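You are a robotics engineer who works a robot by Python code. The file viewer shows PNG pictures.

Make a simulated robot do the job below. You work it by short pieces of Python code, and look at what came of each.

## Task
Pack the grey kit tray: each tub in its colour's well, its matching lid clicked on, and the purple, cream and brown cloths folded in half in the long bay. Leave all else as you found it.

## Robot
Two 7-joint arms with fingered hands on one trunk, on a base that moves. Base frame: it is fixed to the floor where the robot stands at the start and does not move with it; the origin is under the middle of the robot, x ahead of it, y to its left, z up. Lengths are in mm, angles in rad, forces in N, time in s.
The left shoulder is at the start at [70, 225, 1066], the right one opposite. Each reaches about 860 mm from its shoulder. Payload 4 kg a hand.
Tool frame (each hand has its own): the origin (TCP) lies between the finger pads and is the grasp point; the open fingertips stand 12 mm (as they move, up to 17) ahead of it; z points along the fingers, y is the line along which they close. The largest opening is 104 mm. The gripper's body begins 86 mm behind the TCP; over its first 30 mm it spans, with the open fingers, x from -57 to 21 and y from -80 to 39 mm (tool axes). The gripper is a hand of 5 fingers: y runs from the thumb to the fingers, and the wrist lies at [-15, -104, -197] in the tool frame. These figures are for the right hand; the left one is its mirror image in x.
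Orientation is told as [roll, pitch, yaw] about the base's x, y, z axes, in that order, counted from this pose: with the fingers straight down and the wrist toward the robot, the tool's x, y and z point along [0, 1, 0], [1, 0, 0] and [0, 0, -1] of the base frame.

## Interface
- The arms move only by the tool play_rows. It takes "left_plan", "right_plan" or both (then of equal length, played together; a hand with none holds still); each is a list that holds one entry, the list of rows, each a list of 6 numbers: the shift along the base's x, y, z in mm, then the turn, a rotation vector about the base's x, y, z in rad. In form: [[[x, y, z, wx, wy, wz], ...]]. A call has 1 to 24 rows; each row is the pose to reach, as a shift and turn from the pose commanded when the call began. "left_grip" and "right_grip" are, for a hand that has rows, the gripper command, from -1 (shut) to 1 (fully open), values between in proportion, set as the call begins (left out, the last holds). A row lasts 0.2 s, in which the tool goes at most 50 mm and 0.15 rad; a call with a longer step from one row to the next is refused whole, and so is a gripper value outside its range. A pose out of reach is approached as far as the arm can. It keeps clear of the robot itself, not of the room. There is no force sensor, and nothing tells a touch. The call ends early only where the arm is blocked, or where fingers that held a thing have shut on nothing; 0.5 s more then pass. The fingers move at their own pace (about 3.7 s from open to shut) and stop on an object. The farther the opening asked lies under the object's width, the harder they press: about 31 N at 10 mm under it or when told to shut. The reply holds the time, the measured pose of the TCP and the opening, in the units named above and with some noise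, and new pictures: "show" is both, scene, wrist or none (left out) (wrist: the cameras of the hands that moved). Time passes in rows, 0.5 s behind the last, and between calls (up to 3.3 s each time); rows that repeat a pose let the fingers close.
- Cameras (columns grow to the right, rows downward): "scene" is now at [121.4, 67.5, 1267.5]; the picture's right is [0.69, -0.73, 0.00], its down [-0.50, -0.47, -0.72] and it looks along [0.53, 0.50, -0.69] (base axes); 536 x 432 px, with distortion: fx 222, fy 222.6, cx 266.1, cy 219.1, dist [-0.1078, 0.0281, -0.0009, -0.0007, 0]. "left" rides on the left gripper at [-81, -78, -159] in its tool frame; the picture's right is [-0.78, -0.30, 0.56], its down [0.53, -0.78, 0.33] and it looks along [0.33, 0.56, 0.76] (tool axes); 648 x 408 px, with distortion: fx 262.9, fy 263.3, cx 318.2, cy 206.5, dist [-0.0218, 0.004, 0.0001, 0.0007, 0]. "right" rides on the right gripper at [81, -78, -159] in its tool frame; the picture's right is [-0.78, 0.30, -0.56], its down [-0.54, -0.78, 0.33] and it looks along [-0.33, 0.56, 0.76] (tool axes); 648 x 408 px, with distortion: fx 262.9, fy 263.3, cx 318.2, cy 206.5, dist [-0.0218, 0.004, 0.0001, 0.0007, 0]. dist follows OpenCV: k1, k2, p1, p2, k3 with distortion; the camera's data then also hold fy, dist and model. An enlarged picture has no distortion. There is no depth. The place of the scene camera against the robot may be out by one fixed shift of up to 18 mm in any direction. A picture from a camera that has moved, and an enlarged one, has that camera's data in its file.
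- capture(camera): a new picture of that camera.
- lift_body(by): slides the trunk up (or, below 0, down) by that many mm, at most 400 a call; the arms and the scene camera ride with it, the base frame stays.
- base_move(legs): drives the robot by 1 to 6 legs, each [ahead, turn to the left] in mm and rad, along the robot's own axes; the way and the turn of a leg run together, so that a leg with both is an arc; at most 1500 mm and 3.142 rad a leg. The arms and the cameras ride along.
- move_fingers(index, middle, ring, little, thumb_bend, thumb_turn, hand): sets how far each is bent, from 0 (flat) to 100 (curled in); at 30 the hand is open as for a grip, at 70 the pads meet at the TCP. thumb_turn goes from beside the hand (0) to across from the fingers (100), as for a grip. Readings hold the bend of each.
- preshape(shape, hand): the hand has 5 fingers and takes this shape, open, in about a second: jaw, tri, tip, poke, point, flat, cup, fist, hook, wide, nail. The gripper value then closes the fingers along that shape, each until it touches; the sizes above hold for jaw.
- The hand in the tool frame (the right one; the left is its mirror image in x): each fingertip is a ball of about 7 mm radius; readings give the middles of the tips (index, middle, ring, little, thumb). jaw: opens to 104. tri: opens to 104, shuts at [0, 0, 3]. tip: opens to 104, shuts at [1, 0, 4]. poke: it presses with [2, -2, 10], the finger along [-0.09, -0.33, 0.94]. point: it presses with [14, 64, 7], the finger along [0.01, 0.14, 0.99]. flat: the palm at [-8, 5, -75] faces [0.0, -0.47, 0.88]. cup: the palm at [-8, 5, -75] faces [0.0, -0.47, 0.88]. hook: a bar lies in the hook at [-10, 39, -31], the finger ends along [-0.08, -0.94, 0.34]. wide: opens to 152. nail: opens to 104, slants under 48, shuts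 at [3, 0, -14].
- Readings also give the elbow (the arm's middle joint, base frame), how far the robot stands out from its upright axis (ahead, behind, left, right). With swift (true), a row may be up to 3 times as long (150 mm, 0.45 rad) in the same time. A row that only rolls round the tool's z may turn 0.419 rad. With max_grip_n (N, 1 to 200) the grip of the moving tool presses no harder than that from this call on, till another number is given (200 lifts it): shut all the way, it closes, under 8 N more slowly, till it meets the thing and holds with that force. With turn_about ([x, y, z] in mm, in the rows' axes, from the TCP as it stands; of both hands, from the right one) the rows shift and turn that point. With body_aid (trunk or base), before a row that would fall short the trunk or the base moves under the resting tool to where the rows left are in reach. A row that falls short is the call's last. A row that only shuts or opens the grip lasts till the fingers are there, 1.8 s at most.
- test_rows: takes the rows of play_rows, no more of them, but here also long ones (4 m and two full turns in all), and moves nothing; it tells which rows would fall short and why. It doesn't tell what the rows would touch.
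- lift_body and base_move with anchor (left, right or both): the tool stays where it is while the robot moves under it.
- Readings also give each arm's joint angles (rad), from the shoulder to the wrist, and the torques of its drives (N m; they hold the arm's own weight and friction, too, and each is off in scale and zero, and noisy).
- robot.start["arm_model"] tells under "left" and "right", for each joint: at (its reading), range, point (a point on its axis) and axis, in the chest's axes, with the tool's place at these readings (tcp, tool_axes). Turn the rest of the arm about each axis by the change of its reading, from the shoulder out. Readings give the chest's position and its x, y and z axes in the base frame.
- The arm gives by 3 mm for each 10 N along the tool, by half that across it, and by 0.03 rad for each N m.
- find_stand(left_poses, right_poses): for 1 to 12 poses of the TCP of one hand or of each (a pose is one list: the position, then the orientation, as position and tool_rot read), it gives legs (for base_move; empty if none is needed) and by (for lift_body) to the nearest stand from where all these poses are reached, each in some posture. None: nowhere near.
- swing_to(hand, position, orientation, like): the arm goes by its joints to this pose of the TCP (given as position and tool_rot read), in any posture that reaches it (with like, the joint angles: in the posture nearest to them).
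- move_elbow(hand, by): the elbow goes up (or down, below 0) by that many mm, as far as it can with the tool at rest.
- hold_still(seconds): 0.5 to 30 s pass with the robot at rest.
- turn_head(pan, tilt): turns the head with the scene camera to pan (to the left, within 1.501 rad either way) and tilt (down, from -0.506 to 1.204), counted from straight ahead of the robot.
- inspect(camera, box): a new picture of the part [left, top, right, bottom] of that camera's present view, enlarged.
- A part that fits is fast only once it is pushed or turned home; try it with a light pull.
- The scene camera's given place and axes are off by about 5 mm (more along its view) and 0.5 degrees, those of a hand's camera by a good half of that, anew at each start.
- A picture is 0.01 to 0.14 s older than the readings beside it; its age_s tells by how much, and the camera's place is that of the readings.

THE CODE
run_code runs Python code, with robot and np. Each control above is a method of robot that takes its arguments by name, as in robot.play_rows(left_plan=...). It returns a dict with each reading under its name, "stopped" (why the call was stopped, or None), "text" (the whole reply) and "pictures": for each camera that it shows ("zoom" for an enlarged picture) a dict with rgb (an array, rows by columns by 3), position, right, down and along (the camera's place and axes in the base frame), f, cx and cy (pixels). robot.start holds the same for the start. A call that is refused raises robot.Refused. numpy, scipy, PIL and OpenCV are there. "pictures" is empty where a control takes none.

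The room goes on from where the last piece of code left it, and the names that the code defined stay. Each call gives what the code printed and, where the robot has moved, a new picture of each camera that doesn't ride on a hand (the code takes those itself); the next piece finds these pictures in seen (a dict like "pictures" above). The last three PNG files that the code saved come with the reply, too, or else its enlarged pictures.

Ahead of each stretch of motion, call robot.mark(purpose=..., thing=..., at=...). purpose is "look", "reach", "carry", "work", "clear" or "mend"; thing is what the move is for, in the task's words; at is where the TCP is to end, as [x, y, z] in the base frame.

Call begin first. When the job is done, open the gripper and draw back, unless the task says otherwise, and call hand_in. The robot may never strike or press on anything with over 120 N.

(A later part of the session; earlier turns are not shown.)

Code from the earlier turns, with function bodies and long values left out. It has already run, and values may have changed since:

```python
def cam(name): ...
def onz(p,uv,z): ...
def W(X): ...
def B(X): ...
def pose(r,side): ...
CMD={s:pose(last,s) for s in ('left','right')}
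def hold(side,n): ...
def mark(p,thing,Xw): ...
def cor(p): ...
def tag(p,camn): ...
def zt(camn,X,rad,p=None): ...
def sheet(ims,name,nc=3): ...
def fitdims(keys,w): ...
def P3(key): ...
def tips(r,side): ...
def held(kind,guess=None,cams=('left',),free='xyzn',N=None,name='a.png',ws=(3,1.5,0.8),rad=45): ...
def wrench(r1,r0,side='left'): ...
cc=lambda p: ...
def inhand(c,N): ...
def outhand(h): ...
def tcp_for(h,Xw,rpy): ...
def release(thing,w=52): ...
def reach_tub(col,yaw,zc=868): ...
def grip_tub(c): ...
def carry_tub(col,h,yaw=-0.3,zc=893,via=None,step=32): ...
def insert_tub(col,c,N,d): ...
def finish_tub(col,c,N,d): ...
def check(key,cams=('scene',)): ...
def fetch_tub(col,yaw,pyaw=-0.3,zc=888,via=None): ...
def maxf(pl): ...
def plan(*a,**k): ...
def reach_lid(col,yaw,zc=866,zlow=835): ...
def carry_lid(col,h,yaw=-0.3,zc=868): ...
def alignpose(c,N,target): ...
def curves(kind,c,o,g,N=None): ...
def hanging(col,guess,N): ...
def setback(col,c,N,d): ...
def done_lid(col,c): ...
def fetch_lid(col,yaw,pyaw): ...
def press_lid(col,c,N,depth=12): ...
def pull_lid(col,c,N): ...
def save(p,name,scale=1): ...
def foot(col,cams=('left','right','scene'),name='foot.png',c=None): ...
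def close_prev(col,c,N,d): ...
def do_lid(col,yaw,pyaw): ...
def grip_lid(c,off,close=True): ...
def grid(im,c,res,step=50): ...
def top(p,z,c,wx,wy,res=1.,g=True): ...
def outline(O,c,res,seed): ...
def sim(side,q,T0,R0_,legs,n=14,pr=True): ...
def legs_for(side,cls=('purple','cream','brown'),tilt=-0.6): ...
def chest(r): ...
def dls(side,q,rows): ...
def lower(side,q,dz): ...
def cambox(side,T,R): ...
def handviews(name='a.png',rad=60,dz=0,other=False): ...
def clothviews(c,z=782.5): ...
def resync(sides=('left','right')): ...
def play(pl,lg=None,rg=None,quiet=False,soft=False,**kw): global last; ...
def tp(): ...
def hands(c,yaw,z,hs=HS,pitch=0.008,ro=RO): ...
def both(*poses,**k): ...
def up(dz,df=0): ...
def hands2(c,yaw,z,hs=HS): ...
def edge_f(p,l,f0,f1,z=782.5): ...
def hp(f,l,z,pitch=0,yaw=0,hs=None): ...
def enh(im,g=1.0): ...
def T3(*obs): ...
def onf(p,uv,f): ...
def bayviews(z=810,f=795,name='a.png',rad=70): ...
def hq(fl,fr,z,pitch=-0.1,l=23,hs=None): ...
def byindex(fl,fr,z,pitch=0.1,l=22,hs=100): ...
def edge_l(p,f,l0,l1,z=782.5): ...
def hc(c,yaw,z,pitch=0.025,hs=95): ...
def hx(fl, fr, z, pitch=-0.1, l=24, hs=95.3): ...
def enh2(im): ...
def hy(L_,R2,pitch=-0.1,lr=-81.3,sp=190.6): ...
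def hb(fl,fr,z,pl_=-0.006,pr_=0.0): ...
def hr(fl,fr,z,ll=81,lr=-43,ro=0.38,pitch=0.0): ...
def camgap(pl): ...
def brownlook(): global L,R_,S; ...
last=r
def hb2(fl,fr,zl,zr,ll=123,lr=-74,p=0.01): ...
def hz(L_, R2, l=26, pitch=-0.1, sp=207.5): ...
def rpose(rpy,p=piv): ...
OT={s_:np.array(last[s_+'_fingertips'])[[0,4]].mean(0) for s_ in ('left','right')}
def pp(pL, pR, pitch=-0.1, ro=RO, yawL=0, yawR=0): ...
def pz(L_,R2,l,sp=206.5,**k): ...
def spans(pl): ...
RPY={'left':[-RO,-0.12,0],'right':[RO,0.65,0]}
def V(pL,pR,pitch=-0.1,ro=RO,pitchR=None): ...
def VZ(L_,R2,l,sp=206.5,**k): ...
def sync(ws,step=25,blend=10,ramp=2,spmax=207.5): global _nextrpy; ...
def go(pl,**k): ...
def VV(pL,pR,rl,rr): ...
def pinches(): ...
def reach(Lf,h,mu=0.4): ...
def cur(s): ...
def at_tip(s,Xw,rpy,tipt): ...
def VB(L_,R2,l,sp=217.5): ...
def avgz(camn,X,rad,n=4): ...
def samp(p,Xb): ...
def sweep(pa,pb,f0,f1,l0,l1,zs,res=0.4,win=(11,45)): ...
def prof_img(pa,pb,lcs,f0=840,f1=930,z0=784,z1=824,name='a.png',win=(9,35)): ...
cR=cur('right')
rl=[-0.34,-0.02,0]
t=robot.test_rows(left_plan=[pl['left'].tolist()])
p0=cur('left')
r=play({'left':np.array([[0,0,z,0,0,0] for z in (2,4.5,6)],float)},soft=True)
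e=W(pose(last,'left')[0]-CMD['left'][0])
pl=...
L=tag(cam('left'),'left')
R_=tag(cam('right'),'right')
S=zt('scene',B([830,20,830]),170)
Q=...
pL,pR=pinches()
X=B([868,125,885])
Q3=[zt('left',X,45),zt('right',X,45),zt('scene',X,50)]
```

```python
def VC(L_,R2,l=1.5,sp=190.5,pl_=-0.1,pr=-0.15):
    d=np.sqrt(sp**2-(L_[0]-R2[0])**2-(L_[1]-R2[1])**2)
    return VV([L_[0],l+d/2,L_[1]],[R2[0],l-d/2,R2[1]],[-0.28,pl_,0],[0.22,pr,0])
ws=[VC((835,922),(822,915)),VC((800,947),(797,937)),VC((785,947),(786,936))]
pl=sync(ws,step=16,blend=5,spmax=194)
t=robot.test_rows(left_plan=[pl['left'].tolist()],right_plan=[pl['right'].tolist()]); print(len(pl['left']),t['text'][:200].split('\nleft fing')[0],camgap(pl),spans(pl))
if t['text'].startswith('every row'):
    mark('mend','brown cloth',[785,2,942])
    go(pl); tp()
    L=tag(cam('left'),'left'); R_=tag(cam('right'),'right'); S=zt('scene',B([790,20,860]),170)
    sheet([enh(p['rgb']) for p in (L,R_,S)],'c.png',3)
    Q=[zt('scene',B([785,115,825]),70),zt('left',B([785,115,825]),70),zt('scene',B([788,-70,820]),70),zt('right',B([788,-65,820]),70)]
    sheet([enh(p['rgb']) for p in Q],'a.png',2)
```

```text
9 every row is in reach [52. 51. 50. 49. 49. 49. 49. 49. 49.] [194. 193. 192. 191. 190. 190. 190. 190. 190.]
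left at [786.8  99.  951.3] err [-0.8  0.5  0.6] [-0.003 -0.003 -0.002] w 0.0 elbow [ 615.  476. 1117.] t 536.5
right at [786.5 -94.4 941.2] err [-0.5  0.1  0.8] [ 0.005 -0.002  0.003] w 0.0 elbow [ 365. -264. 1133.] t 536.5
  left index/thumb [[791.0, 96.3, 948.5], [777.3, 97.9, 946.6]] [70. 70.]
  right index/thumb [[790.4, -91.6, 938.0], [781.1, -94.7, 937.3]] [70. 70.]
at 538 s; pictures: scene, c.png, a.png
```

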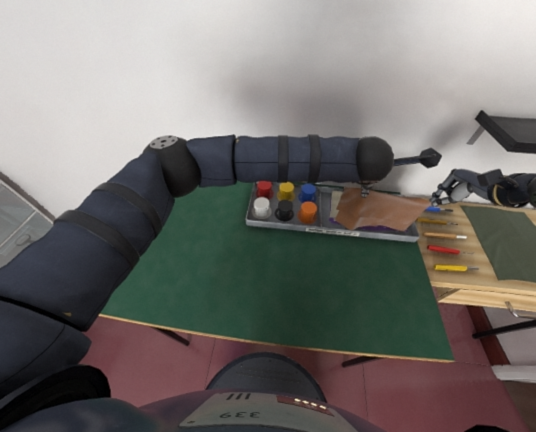

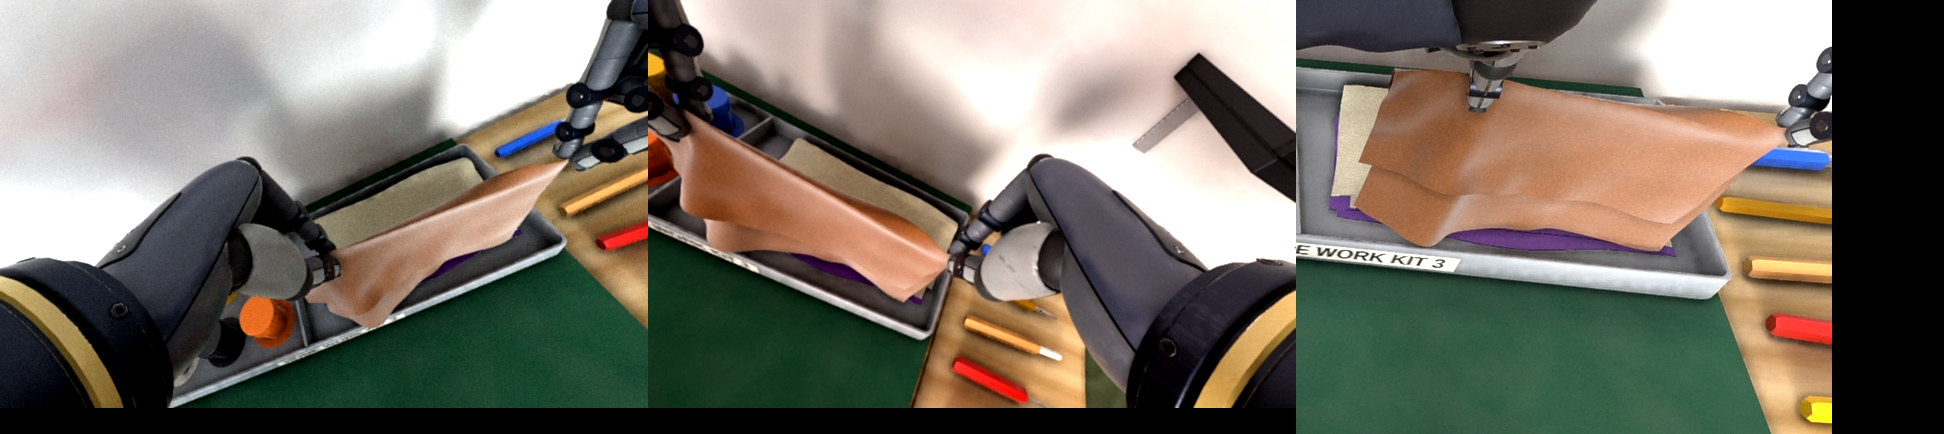

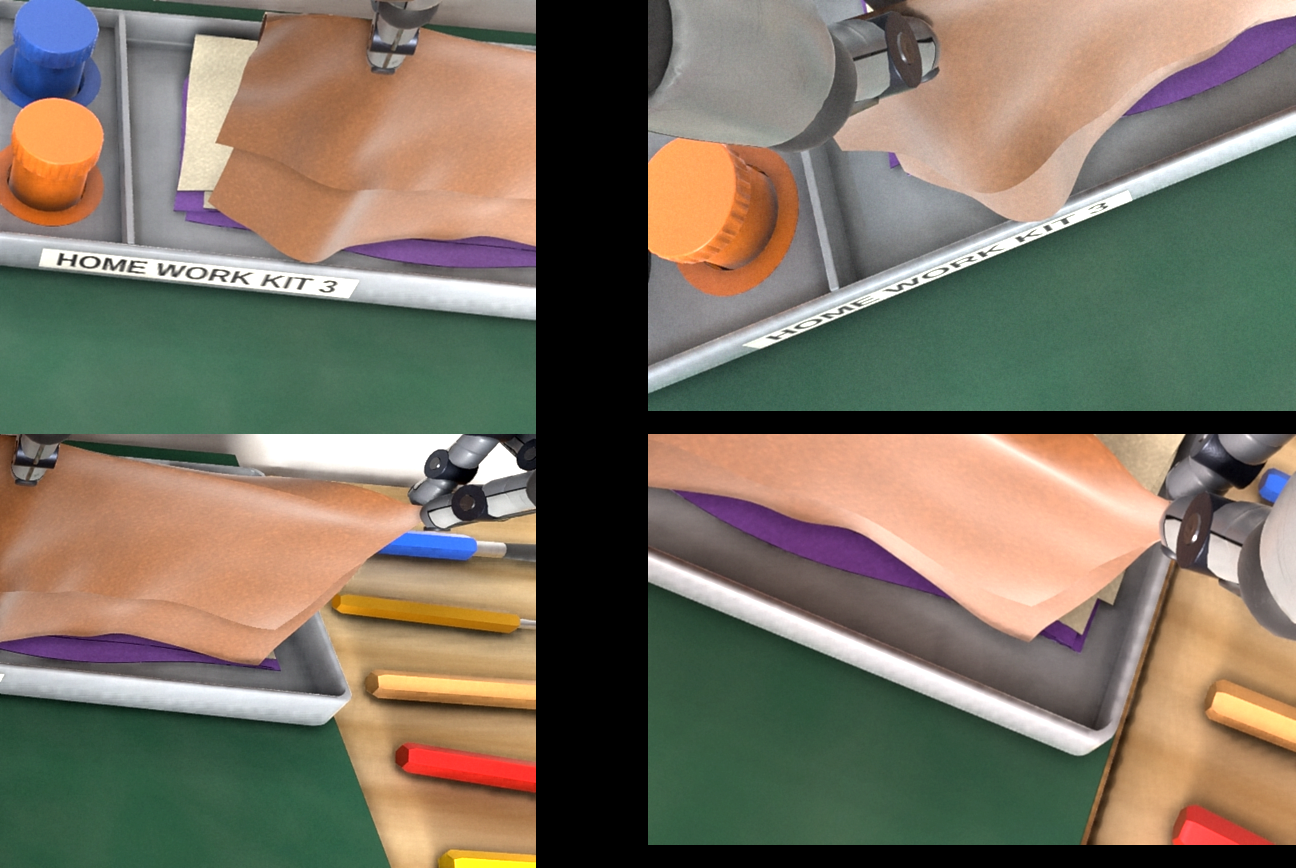

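```python
pL,pR=pinches(); print(pL,pR)
for nm,o,p in (('L near',((Q[0],(216,143)),(Q[1],(843-648,151))),pL),('L far',((Q[0],(209,204)),(Q[1],(901-648,167))),pL),
               ('wave far',((Q[0],(305,262)),(Q[1],(1033-648,222))),pL),('wave near',((Q[0],(345,191)),(Q[1],(995-648,193))),pL),
             ('R near',((Q[2],(270,631-434)),(Q[3],(1030-648,606-434))),pR),('R far',((Q[2],(258,665-434)),(Q[3],(1029-648,640-434))),pR)):
    X,res=T3(*o); print(nm,X,res,(X-p).round(1),np.linalg.norm(X-p).round(1))
print([W(onz(cor(Q[0]),uv,804)).round().tolist() for uv in [(250,232),(305,262),(350,246),(420,238),(480,236),(530,243)]])
print([W(onz(cor(Q[2]),(uv[0],uv[1]-434),802)).round().tolist() for uv in [(60,636),(120,633),(170,645),(220,658)]])
print('cream/purple left corners',[W(onz(cor(Q[0]),uv,789)).round().tolist() for uv in [(178,190),(204,208),(174,211),(184,221)]])
```

```text
[784.195  97.111 947.564] [785.492 -93.469 936.796]
L near [796.6 145.6 858.2] [0.1, 0.1] [ 12.4  48.5 -89.4] 102.4
L far [799.7 137.6 809. ] [1.7, 1.7] [  15.5   40.5 -138.6] 145.2
wave far [761.1  95.1 817.4] [1.7, 1.7] [ -23.1   -2.  -130.2] 132.2
wave near [757.6  96.2 878.9] [1.8, 1.8] [-26.6  -0.9 -68.7] 73.6
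R near [791.5 -74.8 828.4] [0.2, 0.2] [   6.    18.7 -108.4] 110.2
R far [790.7 -82.3 799.3] [0.4, 0.4] [   5.2   11.2 -137.5] 138.0
[[786.0, 115.0, 804.0], [770.0, 89.0, 804.0], [783.0, 65.0, 804.0], [793.0, 28.0, 804.0], [799.0, -4.0, 804.0], [798.0, -29.0, 804.0]]
[[795.0, 27.0, 802.0], [801.0, -8.0, 802.0], [796.0, -34.0, 802.0], [790.0, -61.0, 802.0]]
cream/purple left corners [[822.0, 147.0, 789.0], [811.0, 134.0, 789.0], [807.0, 150.0, 789.0], [801.0, 145.0, 789.0]]
at 538 s; pictures: none, as the robot has not moved
```

```python
ws=[VC((793,939),(789,930),l=3),VC((810,924),(805,918),l=3),VC((839,906),(831,903),l=3),VC((865,885),(855,885),l=3)]
pl=sync(ws,step=15,blend=5,spmax=192)
t=robot.test_rows(left_plan=[pl['left'].tolist()],right_plan=[pl['right'].tolist()]); print(len(pl['left']),t['text'][:200].split('\nleft fing')[0],camgap(pl),spans(pl))
if t['text'].startswith('every row'):
    mark('work','brown cloth',[860,3,885])
    go(pl); tp()
    L=tag(cam('left'),'left'); R_=tag(cam('right'),'right'); S=zt('scene',B([830,20,830]),170)
    sheet([enh(p['rgb']) for p in (L,R_,S)],'c.png',3)
    sheet([enh(top(p,789,(850,25),320,220,0.5)) for p in (L,R_,S)],'b.png',3)
```

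```text
9 every row is in reach [49. 49. 50. 50. 50. 50. 49. 49. 49.] [190. 190. 190. 190. 190. 190. 190. 190. 191.]
left at [867.3 100.6 889.3] err [-0.3  0.5  0.6] [-0.001  0.001 -0.002] w 0.0 elbow [ 607.  447. 1089.] t 540.0
right at [855.2 -92.7 889.6] err [-0.8  0.3  0.2] [ 0.005 -0.002  0.003] w 0.0 elbow [ 428. -238. 1104.] t 540.0
  left index/thumb [[871.5, 97.9, 886.5], [857.7, 99.4, 884.6]] [70. 70.]
  right index/thumb [[859.1, -89.9, 886.4], [849.8, -93.1, 885.7]] [70. 70.]
at 540 s; pictures: scene, c.png, b.png
```

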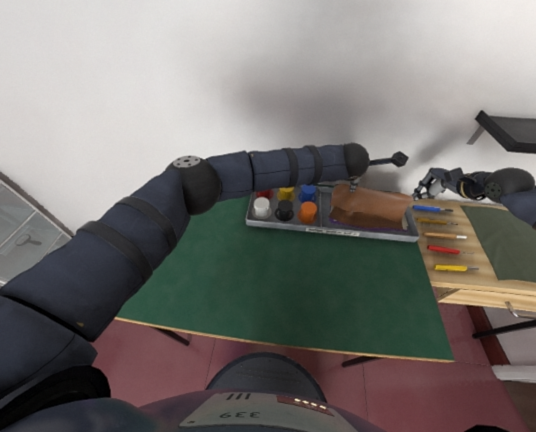

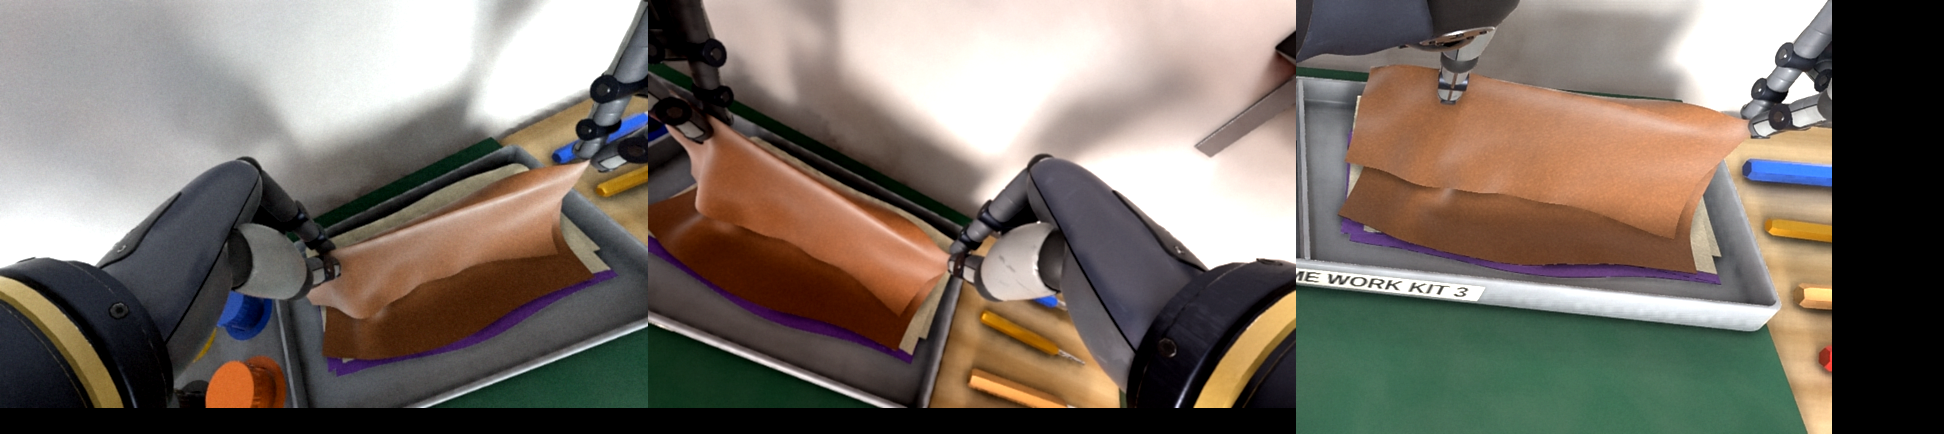

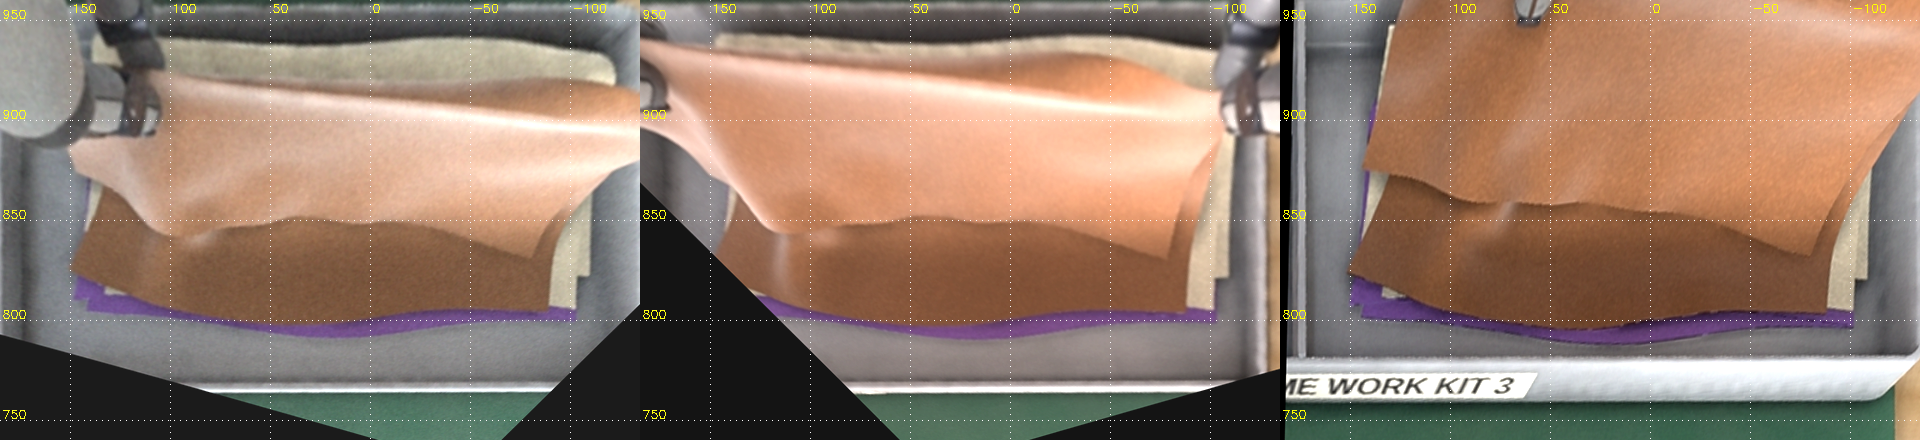

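```python
ws=[VC((893,864),(880,864),l=3),VC((910,845),(899,845),l=3),VC((920,823),(911,823),l=3)]
pl=sync(ws,step=14,blend=5,spmax=192)
t=robot.test_rows(left_plan=[pl['left'].tolist()],right_plan=[pl['right'].tolist()]); print(len(pl['left']),t['text'][:250].split('\nleft fing')[0],camgap(pl),maxf(pl))
if t['text'].startswith('every row') and maxf(pl)<990:
    mark('work','brown cloth',[915,3,823])
    go(pl); tp()
    L=tag(cam('left'),'left'); R_=tag(cam('right'),'right'); S=zt('scene',B([860,20,810]),170)
    sheet([enh(p['rgb']) for p in (L,R_,S)],'c.png',3)
    sheet([enh(top(p,790,(860,25),320,220,0.5)) for p in (L,R_,S)],'b.png',3)
```

```text
9 every row is in reach [49. 49. 49. 49. 49. 49. 49. 49. 50.] 984.5387377740319
left at [922.3 100.3 827.8] err [-0.4  0.3  1.1] [-0.001  0.001 -0.004] w 0.0 elbow [ 580.  380. 1064.] t 542.7
right at [911.2 -93.1 827.3] err [-0.8 -0.1 -0.1] [0.005 0.    0.003] w 0.0 elbow [ 482. -200. 1073.] t 542.7
  left index/thumb [[926.5, 97.6, 825.0], [912.7, 99.2, 823.1]] [70. 70.]
  right index/thumb [[915.1, -90.3, 824.1], [905.8, -93.5, 823.4]] [70. 70.]
at 543 s; pictures: scene, c.png, b.png
```

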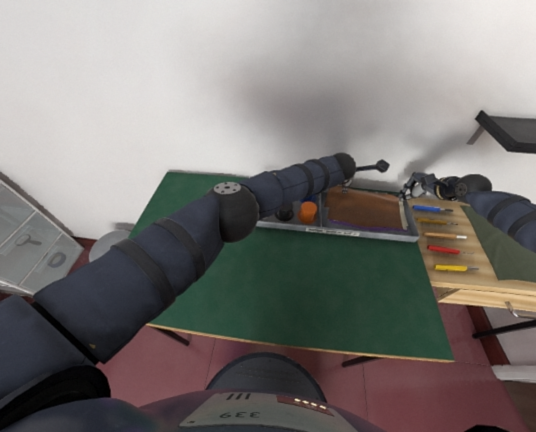

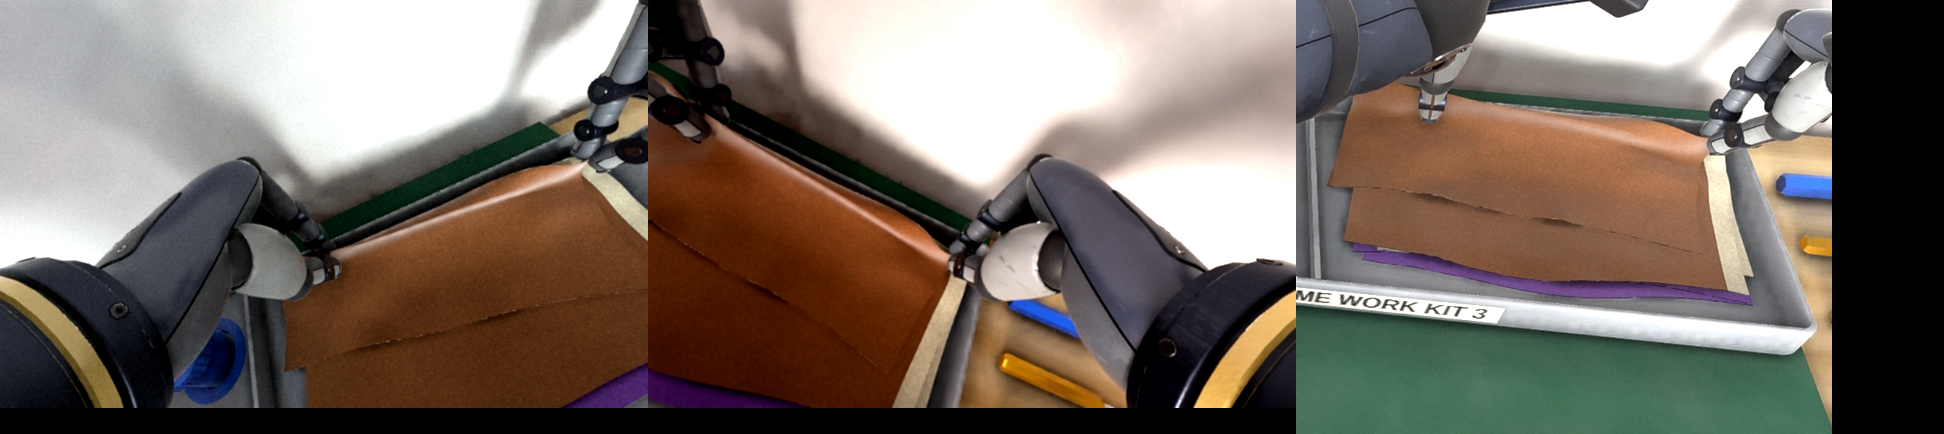

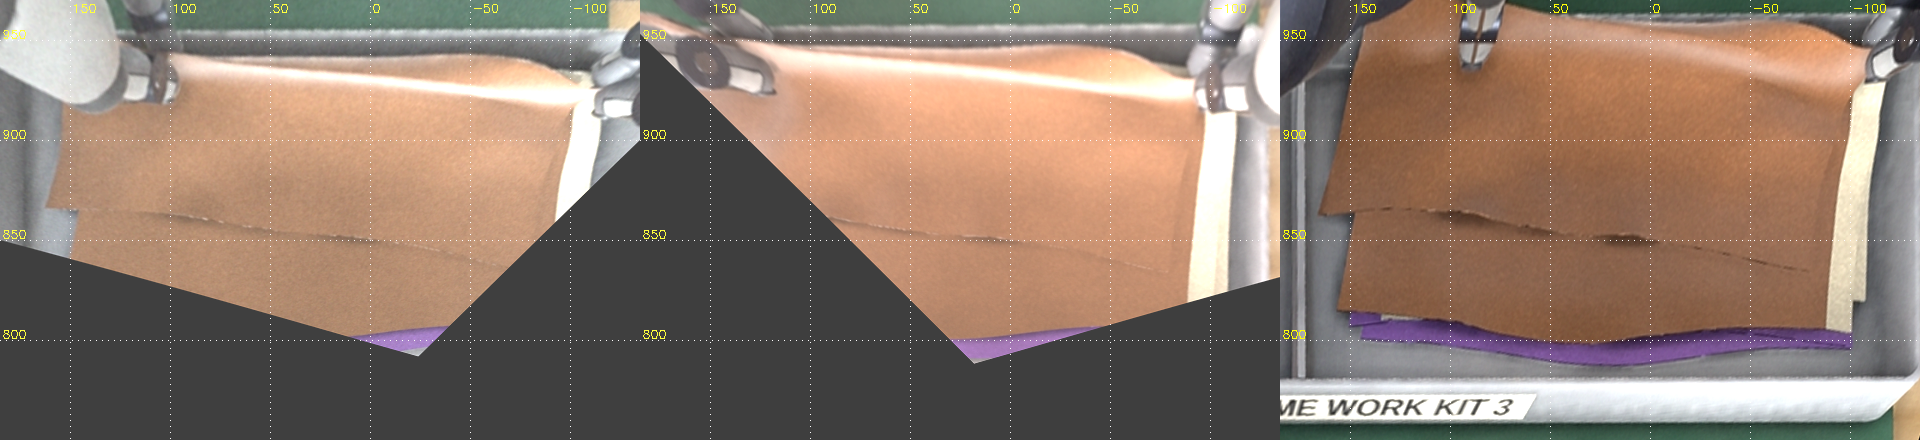

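```python
ws=[VC((912,815),(908,815),l=2.5),VC((900,810),(903,811),l=2),VC((884,808.5),(896,809.5),l=0.5)]
pl=sync(ws,step=8,blend=3,spmax=192)
t=robot.test_rows(left_plan=[pl['left'].tolist()],right_plan=[pl['right'].tolist()]); print(len(pl['left']),t['text'][:250].split('\nleft fing')[0],camgap(pl),maxf(pl))
if t['text'].startswith('every row') and maxf(pl)<990:
    mark('work','brown cloth',[890,0,809])
    go(pl); tp()
    L=tag(cam('left'),'left'); R_=tag(cam('right'),'right'); S=zt('scene',B([860,20,810]),170)
    sheet([enh(p['rgb']) for p in (L,R_,S)],'c.png',3)
    sheet([enh(top(p,790,(860,25),320,220,0.5)) for p in (L,R_,S)],'b.png',3)
```

```text
8 every row is in reach [50. 50. 50. 50. 50. 49. 49. 49.] 982.9545245235529
left at [886.3  98.2 813. ] err [-0.4  0.7  0.8] [-0.001 -0.001 -0.002] w 0.0 elbow [ 591.  417. 1054.] t 544.8
right at [895.9 -95.1 813.9] err [-1.1  0.4 -0. ] [ 0.005 -0.002  0.004] w 0.0 elbow [ 471. -208. 1071.] t 544.8
  left index/thumb [[890.5, 95.5, 810.2], [876.7, 97.1, 808.3]] [70. 70.]
  right index/thumb [[899.8, -92.2, 810.7], [890.5, -95.4, 810.0]] [70. 70.]
at 545 s; pictures: scene, c.png, b.png
```

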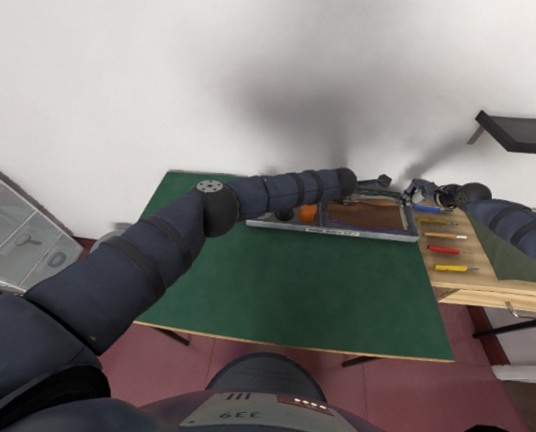

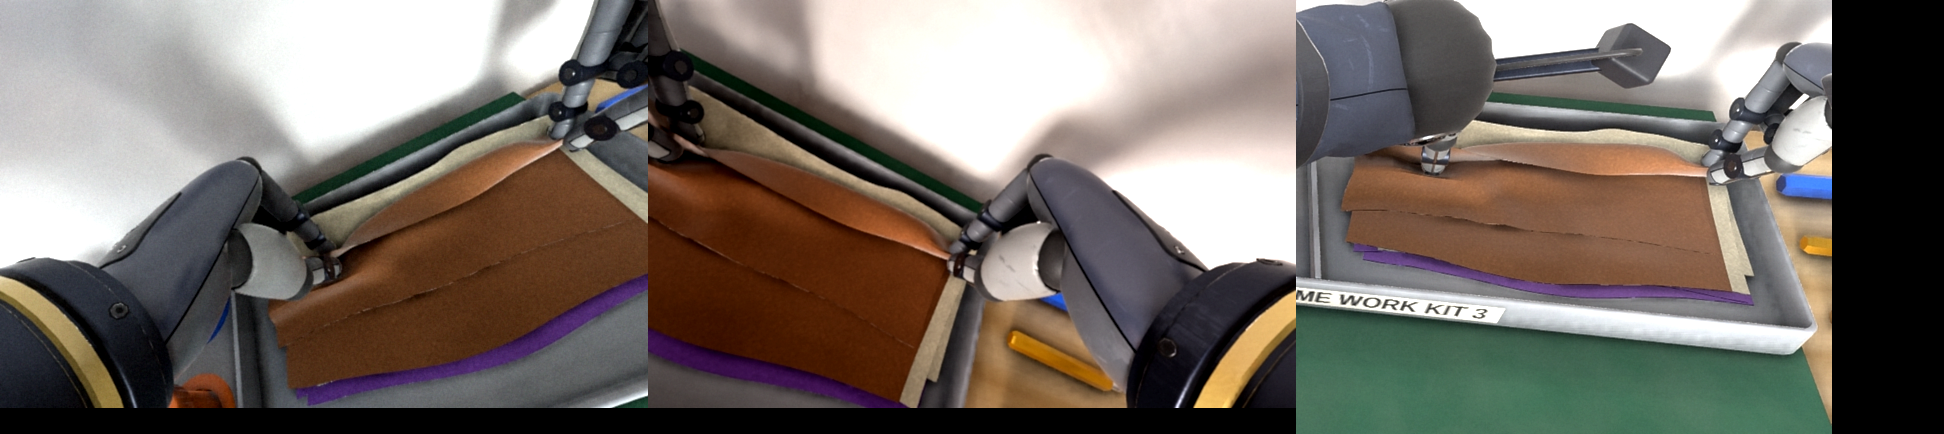

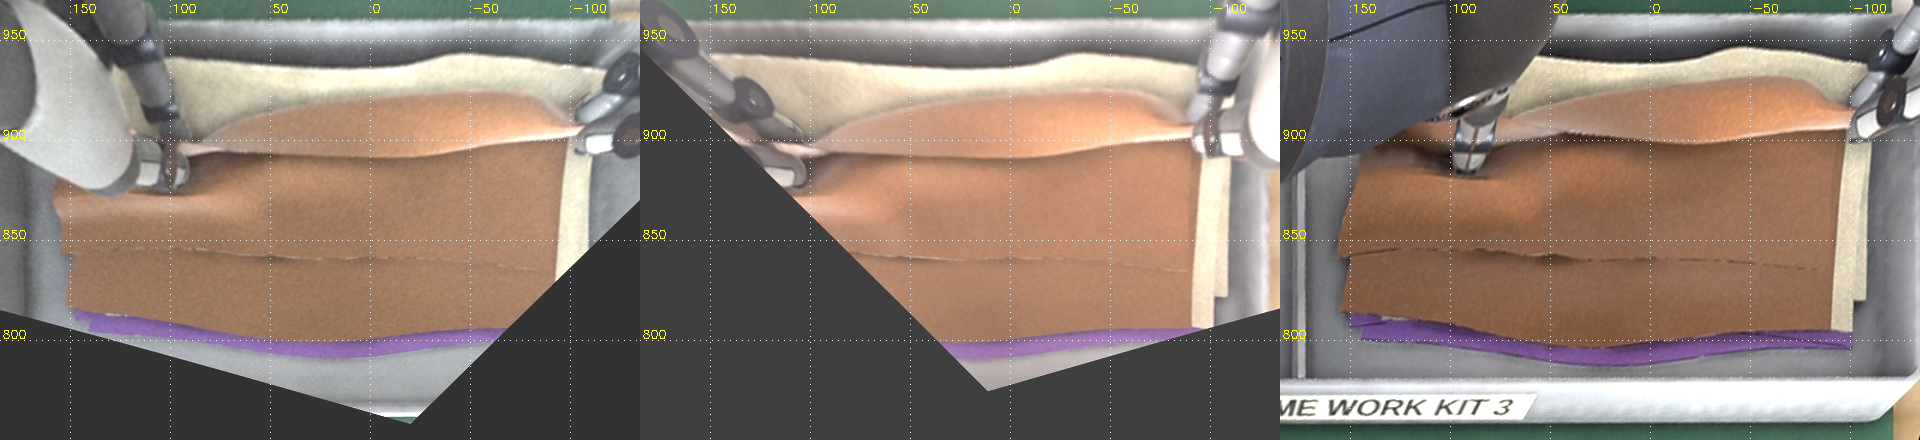

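```python
ws=[VC((893,842),(892,846),l=1.5),VC((872,888),(846,899),l=2.5),VC((850,886),(818,902),l=2.5),VC((833,882),(802,900),l=2.5)]
pl=sync(ws,step=14,blend=5,spmax=192)
t=robot.test_rows(left_plan=[pl['left'].tolist()],right_plan=[pl['right'].tolist()]); print(len(pl['left']),t['text'][:250].split('\nleft fing')[0],camgap(pl),maxf(pl))
if t['text'].startswith('every row') and maxf(pl)<990:
    mark('mend','brown cloth',[817,2,891])
    go(pl); tp()
    L=tag(cam('left'),'left'); R_=tag(cam('right'),'right'); S=zt('scene',B([830,20,830]),170)
    sheet([enh(p['rgb']) for p in (L,R_,S)],'c.png',3)
    Q=[zt('scene',B([825,115,810]),60),zt('left',B([825,115,810]),60),zt('scene',B([805,-70,810]),60),zt('right',B([805,-70,810]),60)]
    sheet([enh(p['rgb']) for p in Q],'a.png',2)
    sheet([enh(top(p,790,(850,25),320,220,0.5)) for p in (L,R_,S)],'b.png',3)
```

```text
13 every row is in reach [49. 49. 50. 50. 49. 49. 48. 48. 47. 47. 46. 46. 46.] 956.0722487717497
left at [835.9  99.  886.3] err [0.3 1.  0.6] [-0.003 -0.001 -0.002] w 0.0 elbow [ 609.  459. 1084.] t 547.9
right at [802.5 -92.2 904.8] err [-0.5 -0.3  0.4] [ 0.005 -0.004  0.001] w 0.0 elbow [ 382. -258. 1121.] t 547.9
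  left index/thumb [[840.1, 96.3, 883.5], [826.4, 97.8, 881.6]] [70. 70.]
  right index/thumb [[806.4, -89.4, 901.6], [797.1, -92.5, 900.9]] [70. 70.]
at 549 s; pictures: scene, c.png, a.png, b.png
```

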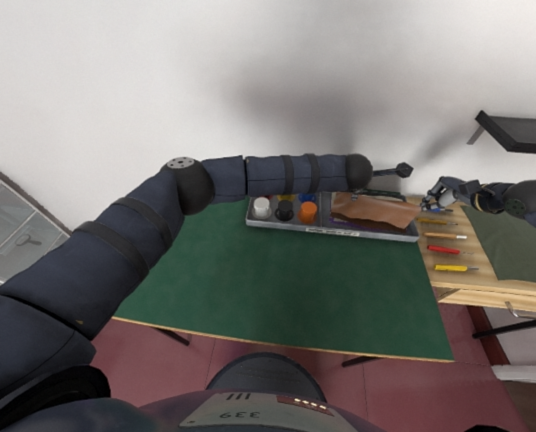

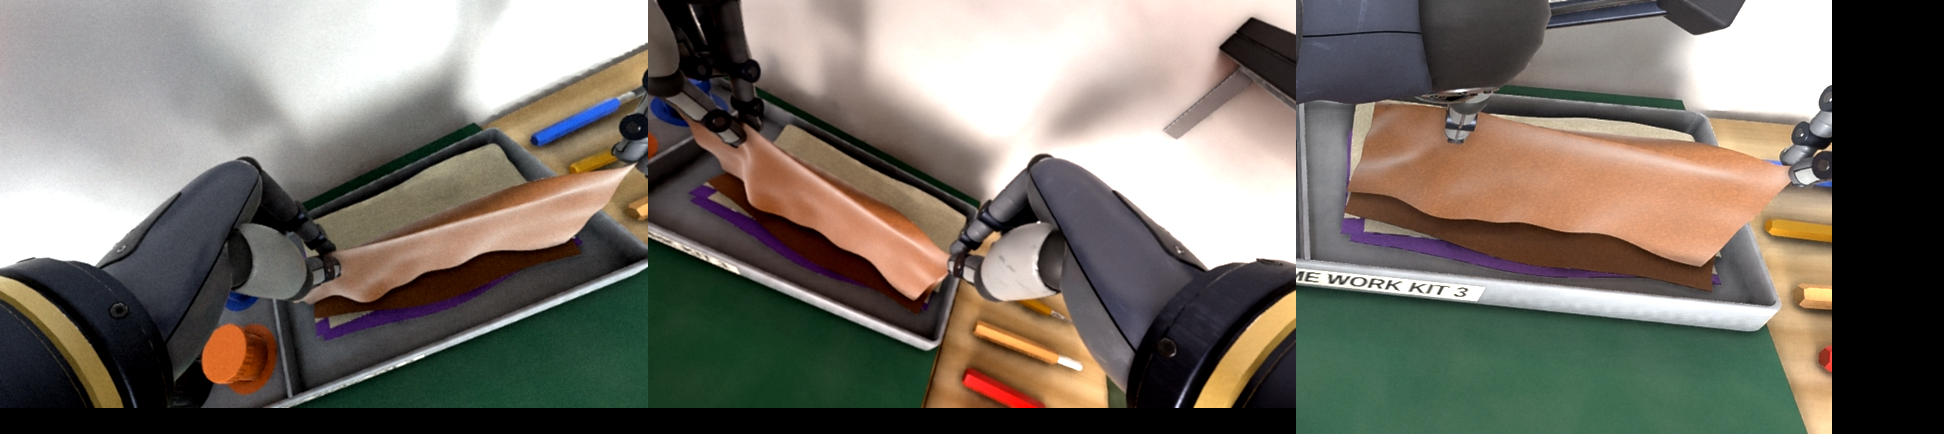

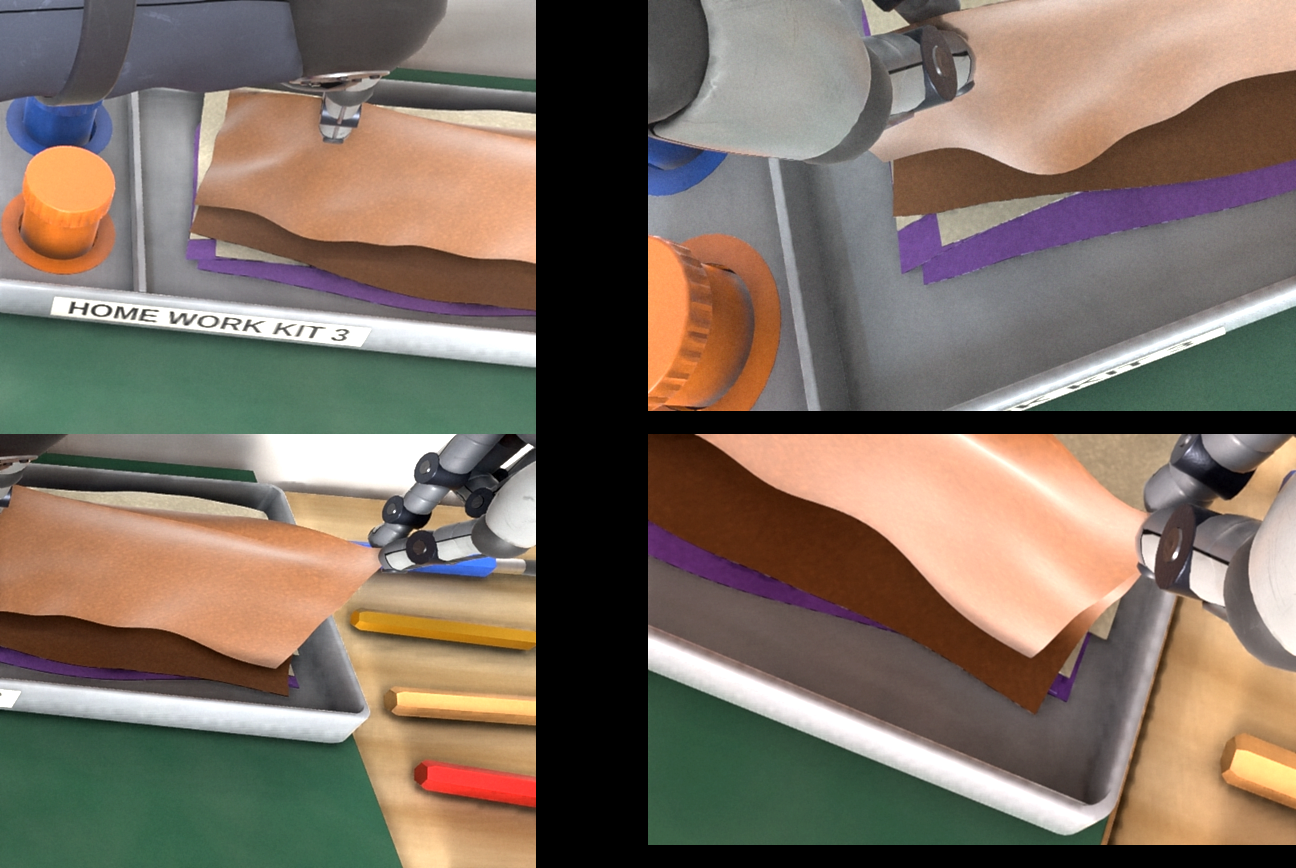

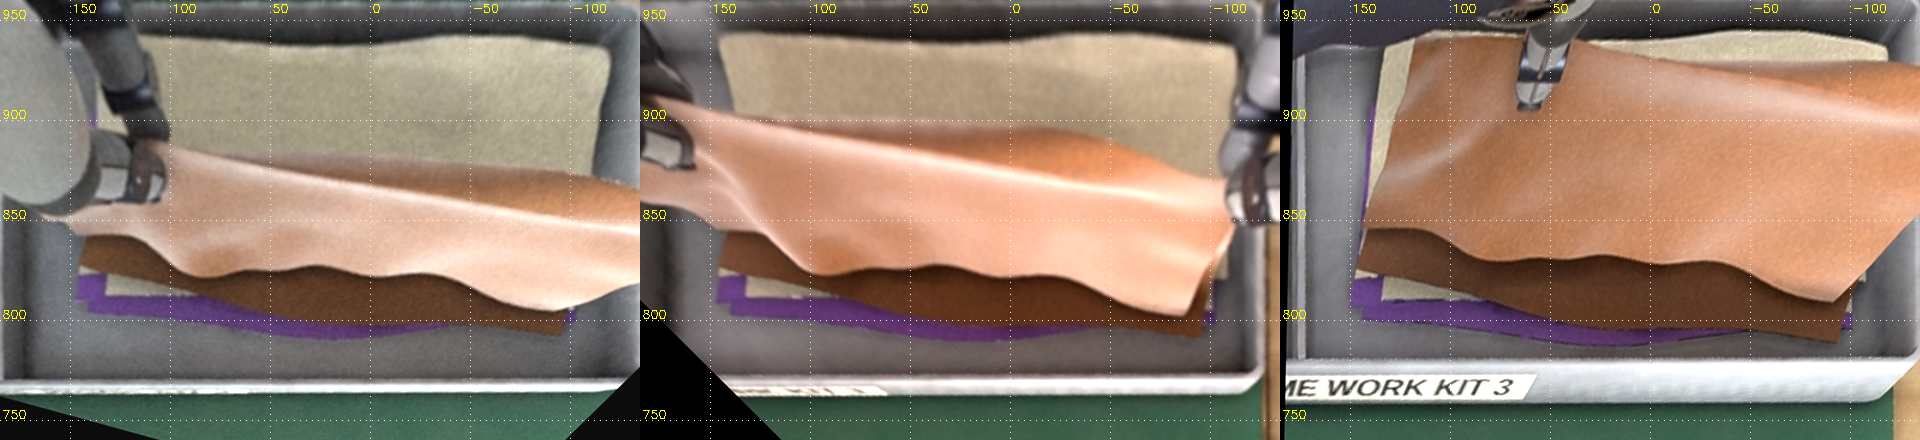

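```python
ws=[VC((830,906),(803,904),l=2),VC((818,917),(803,906),l=2),VC((801,917),(803,906),l=2)]
pl=sync(ws,step=11,blend=4,spmax=192)
print(len(pl['left']),camgap(pl))
mark('mend','brown cloth',[802,2,911])
go(pl); tp()
L=tag(cam('left'),'left'); R_=tag(cam('right'),'right'); S=zt('scene',B([810,20,840]),170)
sheet([enh(p['rgb']) for p in (L,R_,S)],'c.png',3)
sheet([enh(top(p,789,(830,25),320,160,0.5)) for p in (L,R_,S)],'b.png',3)
```

```text
8 [47. 47. 47. 48. 49. 49. 49. 49.]
left at [804.   99.3 921.6] err [0.4 0.3 0.9] [-0.003 -0.001  0.   ] w 0.0 elbow [ 613.  472. 1102.] t 550.7
right at [803.6 -93.5 911. ] err [-0.4  0.5  0.6] [ 0.005 -0.004  0.003] w 0.0 elbow [ 382. -258. 1121.] t 550.7
  left index/thumb [[808.2, 96.6, 918.8], [794.4, 98.9, 917.1]] [70. 70.]
  right index/thumb [[807.5, -90.7, 907.8], [798.2, -93.9, 907.1]] [70. 70.]
at 551 s; pictures: scene, c.png, b.png
```

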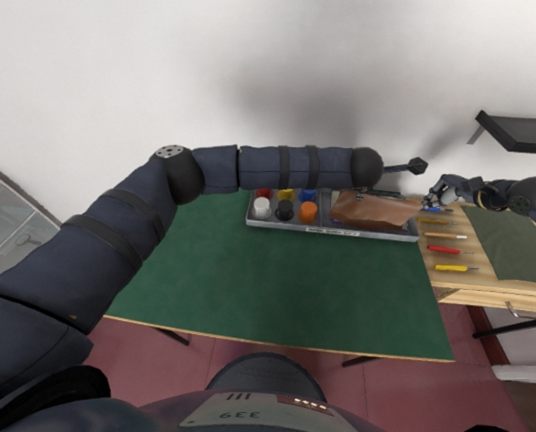

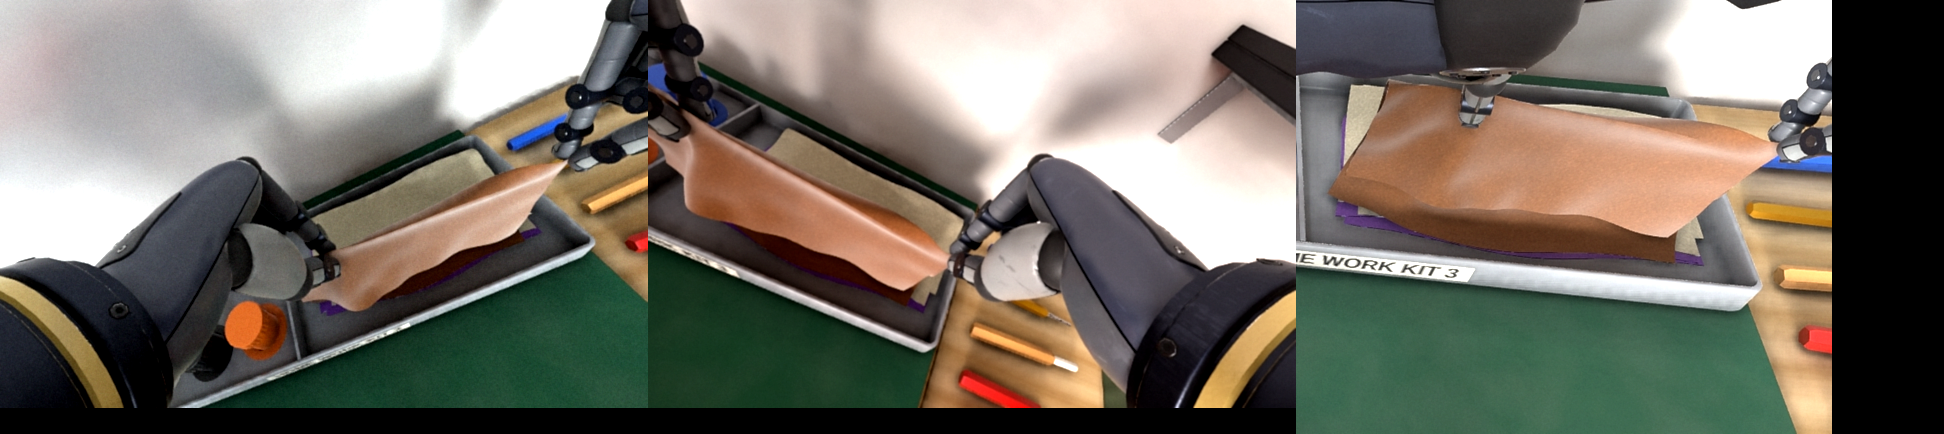

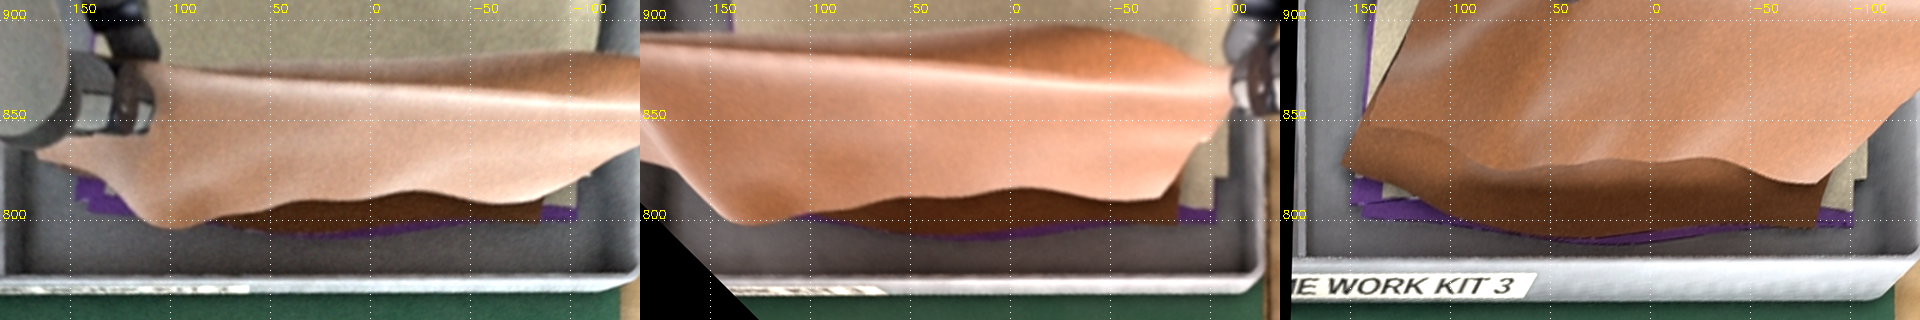

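```python
import inspect as _I
print(RPY, OT)
print(pinches())
L=tag(cam('left'),'left');R_=tag(cam('right'),'right');S=zt('scene',B([850,25,830]),170)
from PIL import Image
Image.fromarray(L['rgb']).save('l.png');Image.fromarray(R_['rgb']).save('r.png');Image.fromarray(S['rgb']).save('s.png')
```

```text
{'left': [np.float64(-0.2799999999999997), np.float64(-0.10000000000000007), np.float64(-8.244922294106443e-207)], 'right': [np.float64(0.21999999999999978), np.float64(-0.14999999999999997), np.float64(0.0)]} {'left': array([-0.9 , -3.  ,  3.85]), 'right': array([-0.05, -1.65,  4.3 ])}
[array([801.404,  97.397, 917.87 ]), array([802.618, -92.602, 906.594])]
at 551 s; pictures: l.png, r.png, s.png
```

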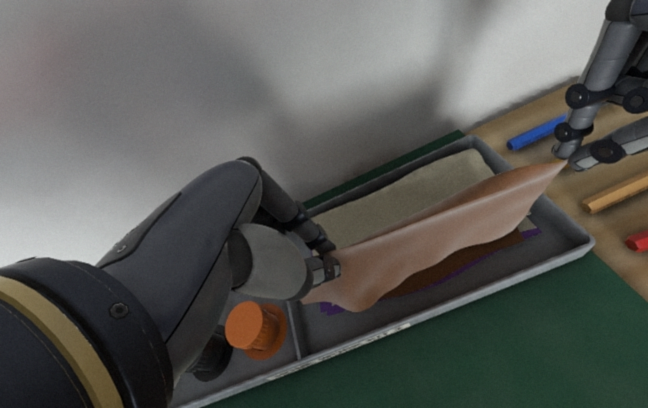

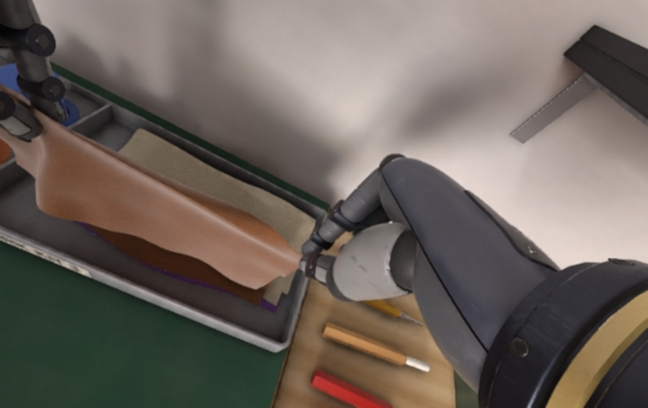

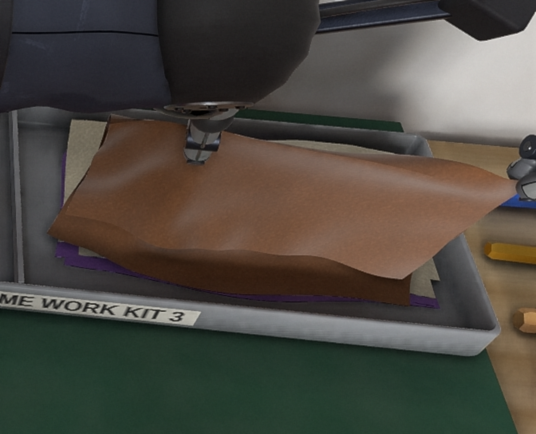

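```python
ws=[VC((812,903),(802,903)),VC((821,891),(801,901)),VC((823,885),(800,900))]
pl=sync(ws,step=9,blend=4,spmax=192)
print(len(pl['left']),spans(pl),maxf(pl),camgap(pl))
mark('work','brown cloth',[823,95,885])
r=go(pl)
print(pinches())
L=tag(cam('left'),'left');R_=tag(cam('right'),'right');S=zt('scene',B([840,25,820]),170)
zl=zt('left',B([815,40,815]),150);zr=zt('right',B([815,40,815]),150)
Image.fromarray(zl['rgb']).save('l.png');Image.fromarray(zr['rgb']).save('r.png');Image.fromarray(S['rgb']).save('s.png')
```

```text
7 [190. 190. 190. 190. 190. 190. 190.] 887.538737774031 [49. 49. 49. 49. 49. 48. 48.]
left at [825.8  98.5 889.1] err [0.2 0.8 0.4] [-0.001 -0.001 -0.002] w 0.0 elbow [ 609.  464. 1085.] t 552.8
right at [800.6 -93.6 904.7] err [-0.4  0.   0.3] [ 0.005 -0.004  0.003] w 0.0 elbow [ 379. -259. 1121.] t 552.8
[array([823.205,  96.531, 885.366]), array([799.573, -92.688, 900.294])]
at 553 s; pictures: scene, l.png, r.png, s.png
```

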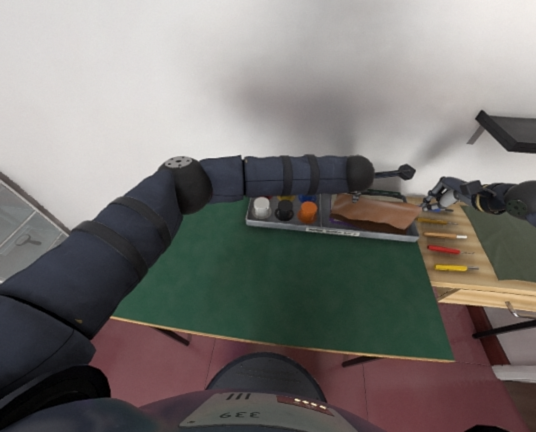

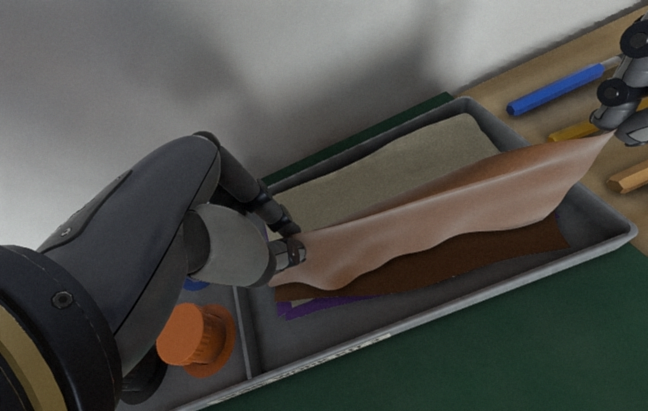

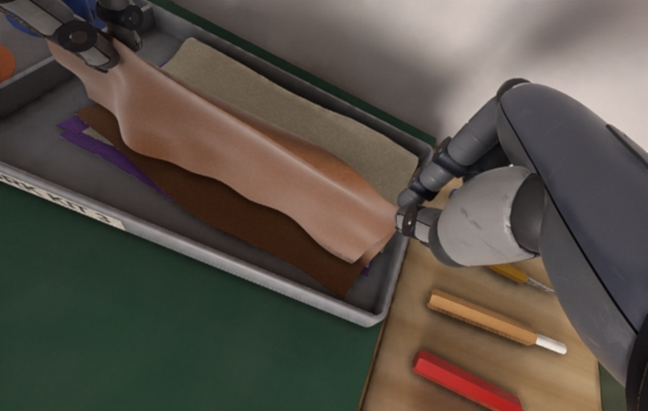

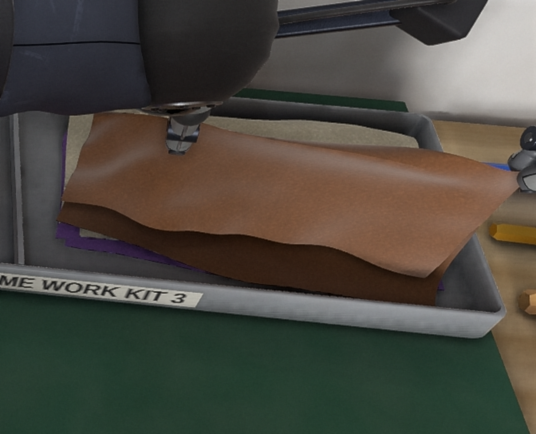

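```python
sheet([enh(top(p,790,(850,25),320,220,0.5)) for p in (zl,zr,S)],'b.png',2)
```

```text
at 553 s; pictures: b.png
```

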